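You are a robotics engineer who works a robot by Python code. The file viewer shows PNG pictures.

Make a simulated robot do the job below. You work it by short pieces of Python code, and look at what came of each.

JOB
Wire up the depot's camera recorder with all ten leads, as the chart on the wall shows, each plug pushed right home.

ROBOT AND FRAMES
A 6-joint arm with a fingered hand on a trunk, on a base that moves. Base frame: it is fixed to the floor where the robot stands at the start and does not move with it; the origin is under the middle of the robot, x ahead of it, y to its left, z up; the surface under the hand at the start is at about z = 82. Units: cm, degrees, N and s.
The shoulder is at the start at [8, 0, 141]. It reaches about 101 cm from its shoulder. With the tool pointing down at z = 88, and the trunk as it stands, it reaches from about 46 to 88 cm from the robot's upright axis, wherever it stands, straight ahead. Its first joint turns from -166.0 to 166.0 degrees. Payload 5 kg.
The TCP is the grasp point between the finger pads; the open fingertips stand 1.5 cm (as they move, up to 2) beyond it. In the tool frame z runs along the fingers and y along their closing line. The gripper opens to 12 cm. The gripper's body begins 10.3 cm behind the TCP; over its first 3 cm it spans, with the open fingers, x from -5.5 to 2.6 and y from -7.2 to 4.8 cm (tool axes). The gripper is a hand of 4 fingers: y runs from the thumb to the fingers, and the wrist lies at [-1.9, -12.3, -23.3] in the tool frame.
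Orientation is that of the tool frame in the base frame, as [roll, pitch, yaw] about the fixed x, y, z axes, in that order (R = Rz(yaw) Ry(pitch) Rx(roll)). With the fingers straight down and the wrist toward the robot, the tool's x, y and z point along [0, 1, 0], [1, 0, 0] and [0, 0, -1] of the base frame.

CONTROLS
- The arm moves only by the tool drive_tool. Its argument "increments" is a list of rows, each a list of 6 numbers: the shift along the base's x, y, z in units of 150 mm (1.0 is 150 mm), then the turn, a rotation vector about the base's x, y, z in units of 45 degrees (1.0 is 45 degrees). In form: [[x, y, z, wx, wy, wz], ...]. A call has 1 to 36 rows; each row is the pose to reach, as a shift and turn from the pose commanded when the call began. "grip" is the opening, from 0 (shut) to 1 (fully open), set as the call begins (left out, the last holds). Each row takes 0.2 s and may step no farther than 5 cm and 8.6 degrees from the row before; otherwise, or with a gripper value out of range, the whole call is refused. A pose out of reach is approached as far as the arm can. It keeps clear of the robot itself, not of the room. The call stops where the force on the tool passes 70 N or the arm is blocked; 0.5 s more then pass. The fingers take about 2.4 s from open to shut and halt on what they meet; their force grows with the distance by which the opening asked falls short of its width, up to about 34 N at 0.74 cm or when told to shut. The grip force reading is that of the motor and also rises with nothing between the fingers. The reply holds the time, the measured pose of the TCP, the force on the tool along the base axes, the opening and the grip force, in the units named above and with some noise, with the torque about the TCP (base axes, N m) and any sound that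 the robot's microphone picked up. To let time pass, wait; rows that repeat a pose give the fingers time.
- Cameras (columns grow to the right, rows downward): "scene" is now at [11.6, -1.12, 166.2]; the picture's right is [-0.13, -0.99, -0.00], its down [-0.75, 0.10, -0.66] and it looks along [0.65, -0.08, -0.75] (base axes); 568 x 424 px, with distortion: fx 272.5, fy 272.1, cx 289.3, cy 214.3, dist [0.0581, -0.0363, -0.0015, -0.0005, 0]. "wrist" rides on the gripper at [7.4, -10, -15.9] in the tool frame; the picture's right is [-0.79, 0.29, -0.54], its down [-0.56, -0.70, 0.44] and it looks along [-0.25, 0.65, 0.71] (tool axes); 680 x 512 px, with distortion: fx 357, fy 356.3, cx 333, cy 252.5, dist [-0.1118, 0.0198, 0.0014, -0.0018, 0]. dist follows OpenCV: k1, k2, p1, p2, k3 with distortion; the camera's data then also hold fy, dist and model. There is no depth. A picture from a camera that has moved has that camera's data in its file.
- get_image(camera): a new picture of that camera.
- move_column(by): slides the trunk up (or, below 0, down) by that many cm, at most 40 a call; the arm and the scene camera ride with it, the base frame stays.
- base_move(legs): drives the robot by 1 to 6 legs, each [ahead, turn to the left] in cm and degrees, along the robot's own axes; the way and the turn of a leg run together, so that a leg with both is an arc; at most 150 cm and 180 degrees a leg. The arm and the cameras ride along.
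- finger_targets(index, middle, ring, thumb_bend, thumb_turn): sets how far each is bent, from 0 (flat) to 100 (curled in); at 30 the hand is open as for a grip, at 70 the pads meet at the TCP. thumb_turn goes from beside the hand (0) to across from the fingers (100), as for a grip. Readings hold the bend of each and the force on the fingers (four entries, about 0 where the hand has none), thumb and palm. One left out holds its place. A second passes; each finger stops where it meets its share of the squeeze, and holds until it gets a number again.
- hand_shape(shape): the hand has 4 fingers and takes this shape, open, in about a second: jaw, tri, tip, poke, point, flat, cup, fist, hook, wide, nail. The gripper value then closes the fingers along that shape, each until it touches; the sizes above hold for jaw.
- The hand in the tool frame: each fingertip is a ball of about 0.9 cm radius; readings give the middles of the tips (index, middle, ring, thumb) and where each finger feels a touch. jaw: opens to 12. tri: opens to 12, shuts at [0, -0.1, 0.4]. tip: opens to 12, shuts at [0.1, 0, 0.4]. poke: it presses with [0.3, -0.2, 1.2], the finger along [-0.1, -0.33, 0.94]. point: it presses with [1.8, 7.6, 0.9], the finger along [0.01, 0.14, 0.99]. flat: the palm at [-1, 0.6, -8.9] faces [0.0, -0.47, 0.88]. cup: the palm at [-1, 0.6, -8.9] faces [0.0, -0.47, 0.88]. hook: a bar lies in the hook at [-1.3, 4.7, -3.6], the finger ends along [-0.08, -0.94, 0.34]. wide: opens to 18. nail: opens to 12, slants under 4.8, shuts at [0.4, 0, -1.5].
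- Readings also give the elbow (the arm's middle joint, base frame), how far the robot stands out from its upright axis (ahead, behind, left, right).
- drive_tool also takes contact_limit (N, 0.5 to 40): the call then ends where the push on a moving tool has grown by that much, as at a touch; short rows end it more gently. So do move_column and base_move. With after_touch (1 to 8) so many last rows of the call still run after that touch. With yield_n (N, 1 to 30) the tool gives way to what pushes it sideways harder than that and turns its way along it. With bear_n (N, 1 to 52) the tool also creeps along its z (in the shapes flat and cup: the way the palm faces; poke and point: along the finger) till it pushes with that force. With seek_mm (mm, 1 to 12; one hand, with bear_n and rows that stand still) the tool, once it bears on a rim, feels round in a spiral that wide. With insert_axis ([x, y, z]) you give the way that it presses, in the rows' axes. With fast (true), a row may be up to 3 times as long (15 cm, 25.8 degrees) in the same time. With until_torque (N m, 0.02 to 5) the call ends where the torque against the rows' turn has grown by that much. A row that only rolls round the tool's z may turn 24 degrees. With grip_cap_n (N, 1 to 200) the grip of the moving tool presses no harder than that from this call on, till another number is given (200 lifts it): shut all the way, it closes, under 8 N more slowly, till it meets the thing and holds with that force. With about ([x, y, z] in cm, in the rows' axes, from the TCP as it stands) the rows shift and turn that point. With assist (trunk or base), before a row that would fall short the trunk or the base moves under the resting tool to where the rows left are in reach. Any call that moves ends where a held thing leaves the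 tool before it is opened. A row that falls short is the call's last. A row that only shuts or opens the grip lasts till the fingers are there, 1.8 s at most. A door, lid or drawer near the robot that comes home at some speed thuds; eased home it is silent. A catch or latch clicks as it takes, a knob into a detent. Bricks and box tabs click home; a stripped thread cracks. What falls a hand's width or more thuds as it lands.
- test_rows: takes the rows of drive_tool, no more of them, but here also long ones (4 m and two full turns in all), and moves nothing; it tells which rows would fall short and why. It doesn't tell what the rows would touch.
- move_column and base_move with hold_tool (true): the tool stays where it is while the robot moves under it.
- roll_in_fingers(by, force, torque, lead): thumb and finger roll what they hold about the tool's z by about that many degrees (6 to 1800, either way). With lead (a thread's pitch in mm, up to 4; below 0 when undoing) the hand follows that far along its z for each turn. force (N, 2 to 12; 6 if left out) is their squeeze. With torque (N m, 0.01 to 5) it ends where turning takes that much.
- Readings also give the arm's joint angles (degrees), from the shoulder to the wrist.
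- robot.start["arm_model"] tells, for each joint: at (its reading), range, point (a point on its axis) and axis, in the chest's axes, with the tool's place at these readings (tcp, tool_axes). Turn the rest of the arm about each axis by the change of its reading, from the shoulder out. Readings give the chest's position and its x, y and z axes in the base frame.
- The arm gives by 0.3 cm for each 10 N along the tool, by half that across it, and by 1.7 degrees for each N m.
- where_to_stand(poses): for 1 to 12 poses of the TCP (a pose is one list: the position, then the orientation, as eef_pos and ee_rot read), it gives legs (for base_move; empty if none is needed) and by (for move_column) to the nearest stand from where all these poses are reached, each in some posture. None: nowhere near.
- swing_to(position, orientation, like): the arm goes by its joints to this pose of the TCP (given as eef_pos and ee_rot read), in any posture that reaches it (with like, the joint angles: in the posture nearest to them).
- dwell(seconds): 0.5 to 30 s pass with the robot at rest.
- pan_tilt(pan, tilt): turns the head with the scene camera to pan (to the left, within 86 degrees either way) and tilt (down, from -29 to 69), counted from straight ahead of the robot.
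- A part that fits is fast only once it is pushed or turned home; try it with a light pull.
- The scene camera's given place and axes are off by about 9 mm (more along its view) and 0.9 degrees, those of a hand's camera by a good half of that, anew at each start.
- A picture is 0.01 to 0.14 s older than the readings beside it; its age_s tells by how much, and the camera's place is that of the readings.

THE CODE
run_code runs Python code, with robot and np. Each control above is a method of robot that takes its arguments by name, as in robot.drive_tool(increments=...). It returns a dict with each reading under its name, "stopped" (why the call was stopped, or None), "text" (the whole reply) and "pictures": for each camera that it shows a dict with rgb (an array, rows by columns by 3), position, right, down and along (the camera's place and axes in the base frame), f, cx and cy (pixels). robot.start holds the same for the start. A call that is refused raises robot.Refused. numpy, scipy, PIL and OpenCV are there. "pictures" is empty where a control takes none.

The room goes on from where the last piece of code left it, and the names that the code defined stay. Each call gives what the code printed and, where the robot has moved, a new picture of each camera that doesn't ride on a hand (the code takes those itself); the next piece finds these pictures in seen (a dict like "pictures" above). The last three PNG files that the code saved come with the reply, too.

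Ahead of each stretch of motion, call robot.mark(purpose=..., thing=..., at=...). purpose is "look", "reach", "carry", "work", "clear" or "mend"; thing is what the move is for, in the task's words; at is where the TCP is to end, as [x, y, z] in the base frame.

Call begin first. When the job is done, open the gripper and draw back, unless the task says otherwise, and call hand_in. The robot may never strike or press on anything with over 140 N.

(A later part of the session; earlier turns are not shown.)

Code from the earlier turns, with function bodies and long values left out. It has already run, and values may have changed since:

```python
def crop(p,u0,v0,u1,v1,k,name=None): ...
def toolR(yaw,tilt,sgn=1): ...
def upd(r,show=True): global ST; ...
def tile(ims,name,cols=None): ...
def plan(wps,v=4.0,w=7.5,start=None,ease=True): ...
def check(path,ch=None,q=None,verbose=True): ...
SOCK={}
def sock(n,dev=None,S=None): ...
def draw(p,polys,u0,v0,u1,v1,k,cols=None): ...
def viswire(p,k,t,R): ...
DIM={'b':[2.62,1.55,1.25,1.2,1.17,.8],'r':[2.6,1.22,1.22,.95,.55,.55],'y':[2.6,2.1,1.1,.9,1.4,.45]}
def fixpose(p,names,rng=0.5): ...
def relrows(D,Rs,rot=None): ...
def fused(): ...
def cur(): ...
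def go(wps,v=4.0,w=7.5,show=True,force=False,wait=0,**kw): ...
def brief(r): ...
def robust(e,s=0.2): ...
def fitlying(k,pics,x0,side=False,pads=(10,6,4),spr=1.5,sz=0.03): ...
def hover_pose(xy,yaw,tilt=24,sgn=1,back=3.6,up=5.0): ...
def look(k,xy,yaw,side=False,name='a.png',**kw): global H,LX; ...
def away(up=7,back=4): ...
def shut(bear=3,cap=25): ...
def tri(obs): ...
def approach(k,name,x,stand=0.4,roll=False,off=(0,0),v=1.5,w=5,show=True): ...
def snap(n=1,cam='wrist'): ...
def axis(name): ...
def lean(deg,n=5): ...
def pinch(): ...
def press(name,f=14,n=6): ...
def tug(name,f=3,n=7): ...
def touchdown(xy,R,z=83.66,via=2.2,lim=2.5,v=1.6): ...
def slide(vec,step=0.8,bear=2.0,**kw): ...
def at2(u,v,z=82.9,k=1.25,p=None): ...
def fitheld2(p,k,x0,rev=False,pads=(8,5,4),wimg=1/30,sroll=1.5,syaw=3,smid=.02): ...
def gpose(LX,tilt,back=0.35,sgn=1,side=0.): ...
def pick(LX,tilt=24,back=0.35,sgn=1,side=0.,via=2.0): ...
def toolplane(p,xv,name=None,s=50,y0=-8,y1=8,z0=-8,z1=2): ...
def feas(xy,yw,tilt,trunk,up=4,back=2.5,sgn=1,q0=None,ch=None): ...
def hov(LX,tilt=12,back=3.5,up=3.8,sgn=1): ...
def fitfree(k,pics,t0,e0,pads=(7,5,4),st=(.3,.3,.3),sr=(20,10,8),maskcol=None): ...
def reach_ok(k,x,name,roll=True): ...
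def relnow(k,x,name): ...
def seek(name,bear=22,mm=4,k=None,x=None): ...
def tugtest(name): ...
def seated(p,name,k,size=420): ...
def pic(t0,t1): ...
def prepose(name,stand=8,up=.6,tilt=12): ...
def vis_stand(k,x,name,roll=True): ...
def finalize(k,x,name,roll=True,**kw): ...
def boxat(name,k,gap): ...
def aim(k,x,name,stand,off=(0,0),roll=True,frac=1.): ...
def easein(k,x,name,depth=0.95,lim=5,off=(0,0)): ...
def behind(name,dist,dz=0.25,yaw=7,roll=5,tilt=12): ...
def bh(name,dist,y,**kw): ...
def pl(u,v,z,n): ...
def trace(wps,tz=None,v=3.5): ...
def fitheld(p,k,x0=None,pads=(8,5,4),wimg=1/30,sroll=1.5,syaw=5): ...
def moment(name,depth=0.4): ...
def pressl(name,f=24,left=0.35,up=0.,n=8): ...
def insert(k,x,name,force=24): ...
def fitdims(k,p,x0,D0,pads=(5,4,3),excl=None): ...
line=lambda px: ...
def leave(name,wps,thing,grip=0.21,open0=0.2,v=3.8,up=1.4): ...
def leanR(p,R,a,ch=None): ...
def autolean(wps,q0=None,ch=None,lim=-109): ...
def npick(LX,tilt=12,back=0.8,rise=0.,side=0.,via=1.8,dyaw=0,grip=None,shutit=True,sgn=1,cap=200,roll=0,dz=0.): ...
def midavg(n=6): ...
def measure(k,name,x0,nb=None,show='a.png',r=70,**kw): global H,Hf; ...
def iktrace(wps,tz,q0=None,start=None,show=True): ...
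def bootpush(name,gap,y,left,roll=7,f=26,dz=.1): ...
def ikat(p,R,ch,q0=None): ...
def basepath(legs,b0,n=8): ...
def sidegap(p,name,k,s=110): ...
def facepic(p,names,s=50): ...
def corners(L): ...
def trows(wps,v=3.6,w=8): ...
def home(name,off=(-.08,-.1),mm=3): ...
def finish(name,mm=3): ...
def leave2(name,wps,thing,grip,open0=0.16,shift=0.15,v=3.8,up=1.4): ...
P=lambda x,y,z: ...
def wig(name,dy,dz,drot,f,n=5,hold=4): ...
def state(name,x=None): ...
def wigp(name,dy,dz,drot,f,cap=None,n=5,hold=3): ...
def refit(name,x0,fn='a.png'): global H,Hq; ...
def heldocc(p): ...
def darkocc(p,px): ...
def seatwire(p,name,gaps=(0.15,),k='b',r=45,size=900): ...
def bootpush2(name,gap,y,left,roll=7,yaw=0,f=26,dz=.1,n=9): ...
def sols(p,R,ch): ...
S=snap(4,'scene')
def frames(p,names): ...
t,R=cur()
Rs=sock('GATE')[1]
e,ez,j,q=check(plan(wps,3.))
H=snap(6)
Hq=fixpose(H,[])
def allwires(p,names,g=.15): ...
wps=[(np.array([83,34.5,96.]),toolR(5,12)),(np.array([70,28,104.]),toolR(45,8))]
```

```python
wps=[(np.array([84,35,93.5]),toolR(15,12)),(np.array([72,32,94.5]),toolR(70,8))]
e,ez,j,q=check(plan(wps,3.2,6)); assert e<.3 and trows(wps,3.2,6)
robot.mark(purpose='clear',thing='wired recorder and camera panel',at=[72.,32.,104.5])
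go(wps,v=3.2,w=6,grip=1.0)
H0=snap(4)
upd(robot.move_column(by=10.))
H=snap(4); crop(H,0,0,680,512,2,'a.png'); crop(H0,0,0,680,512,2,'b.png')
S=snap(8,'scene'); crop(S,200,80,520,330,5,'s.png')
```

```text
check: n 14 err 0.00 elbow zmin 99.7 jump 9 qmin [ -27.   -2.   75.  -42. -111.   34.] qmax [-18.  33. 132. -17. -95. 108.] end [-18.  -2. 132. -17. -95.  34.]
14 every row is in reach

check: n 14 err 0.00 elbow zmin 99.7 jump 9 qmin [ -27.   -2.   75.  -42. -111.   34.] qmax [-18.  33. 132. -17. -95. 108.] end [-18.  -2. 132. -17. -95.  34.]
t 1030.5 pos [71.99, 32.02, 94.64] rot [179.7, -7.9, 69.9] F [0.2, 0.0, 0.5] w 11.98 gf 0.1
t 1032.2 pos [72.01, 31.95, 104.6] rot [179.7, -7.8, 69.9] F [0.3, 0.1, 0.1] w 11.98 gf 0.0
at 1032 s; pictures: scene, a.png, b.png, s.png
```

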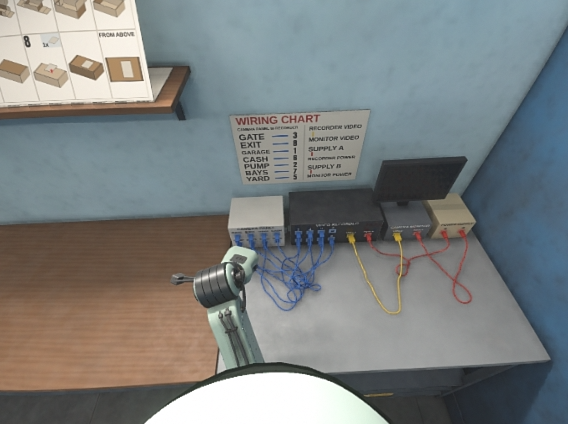

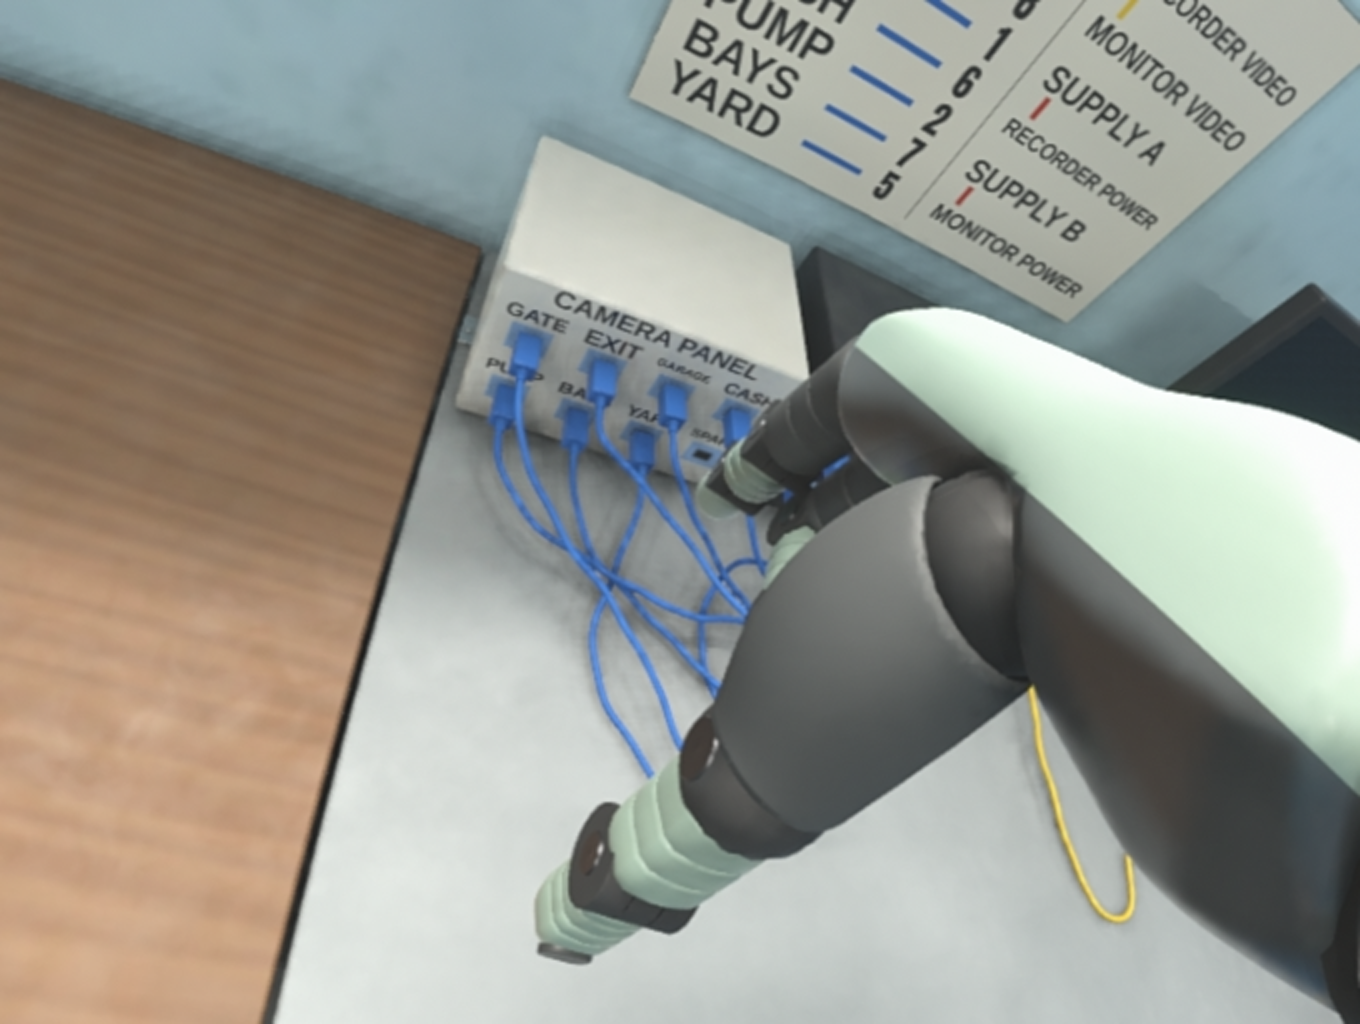

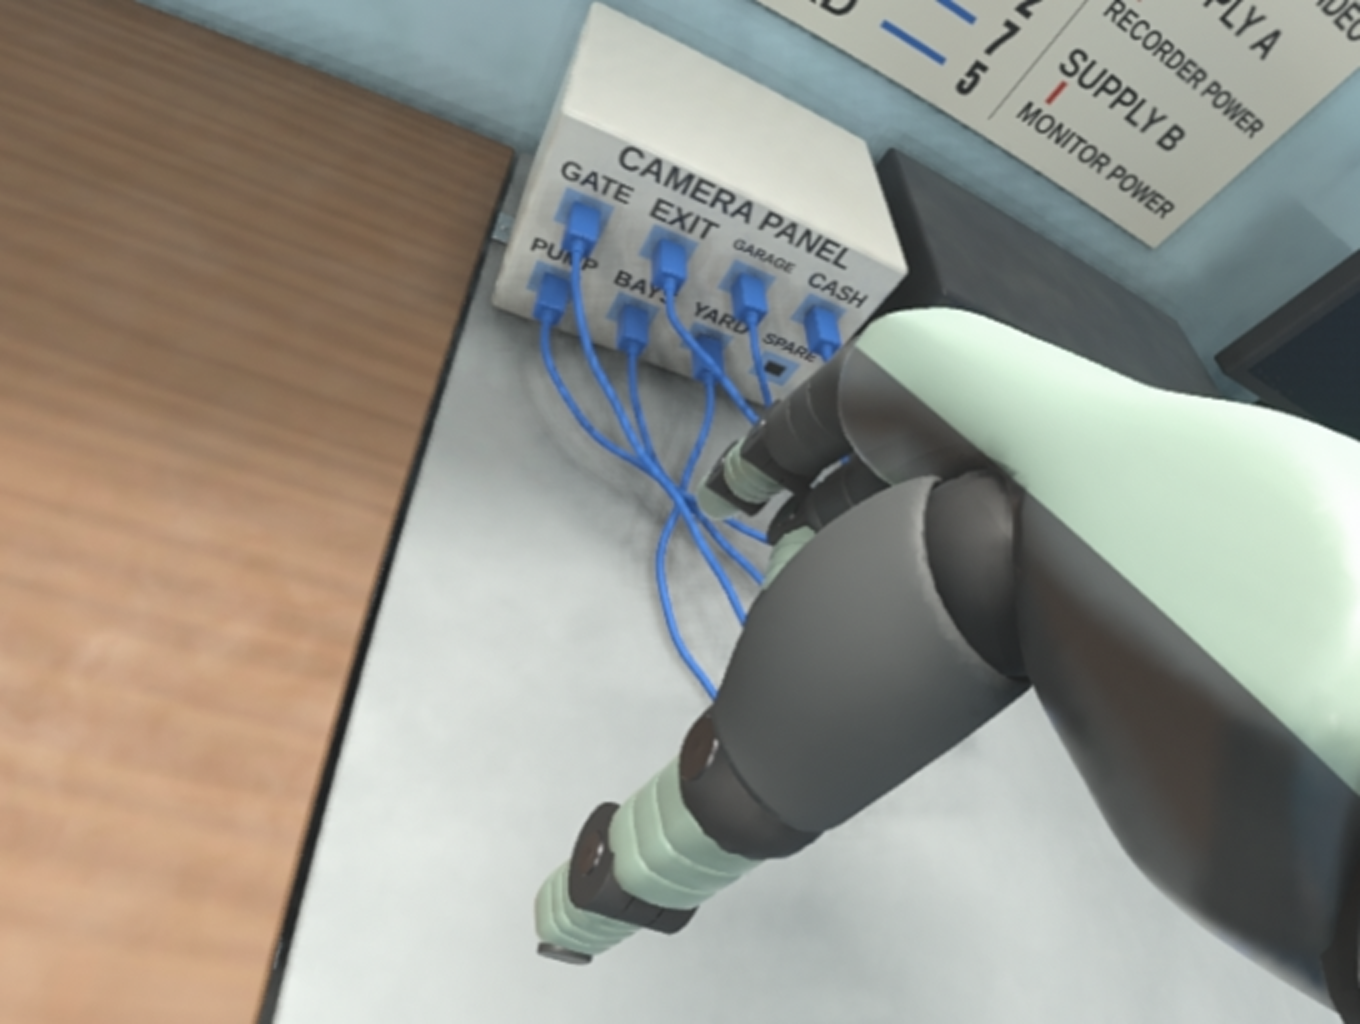

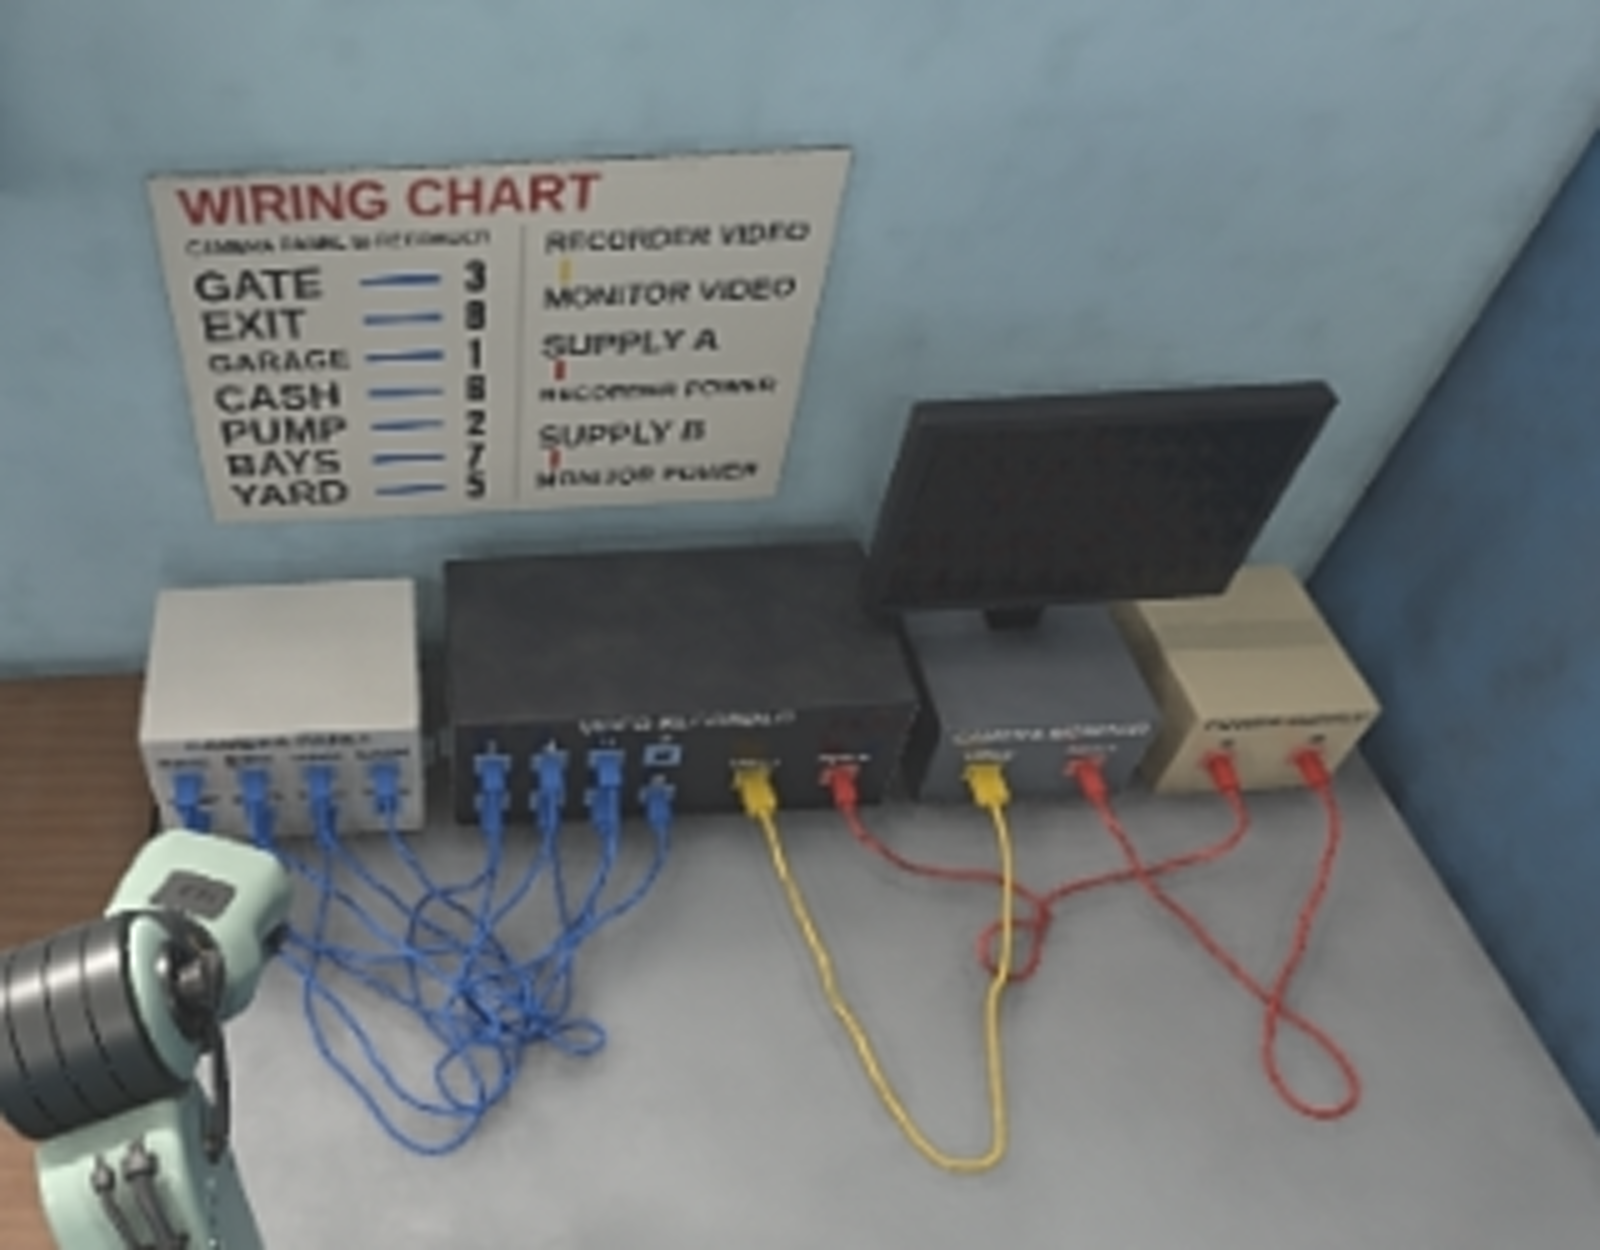

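Request:
hand_in()

```text
Handed in.
```

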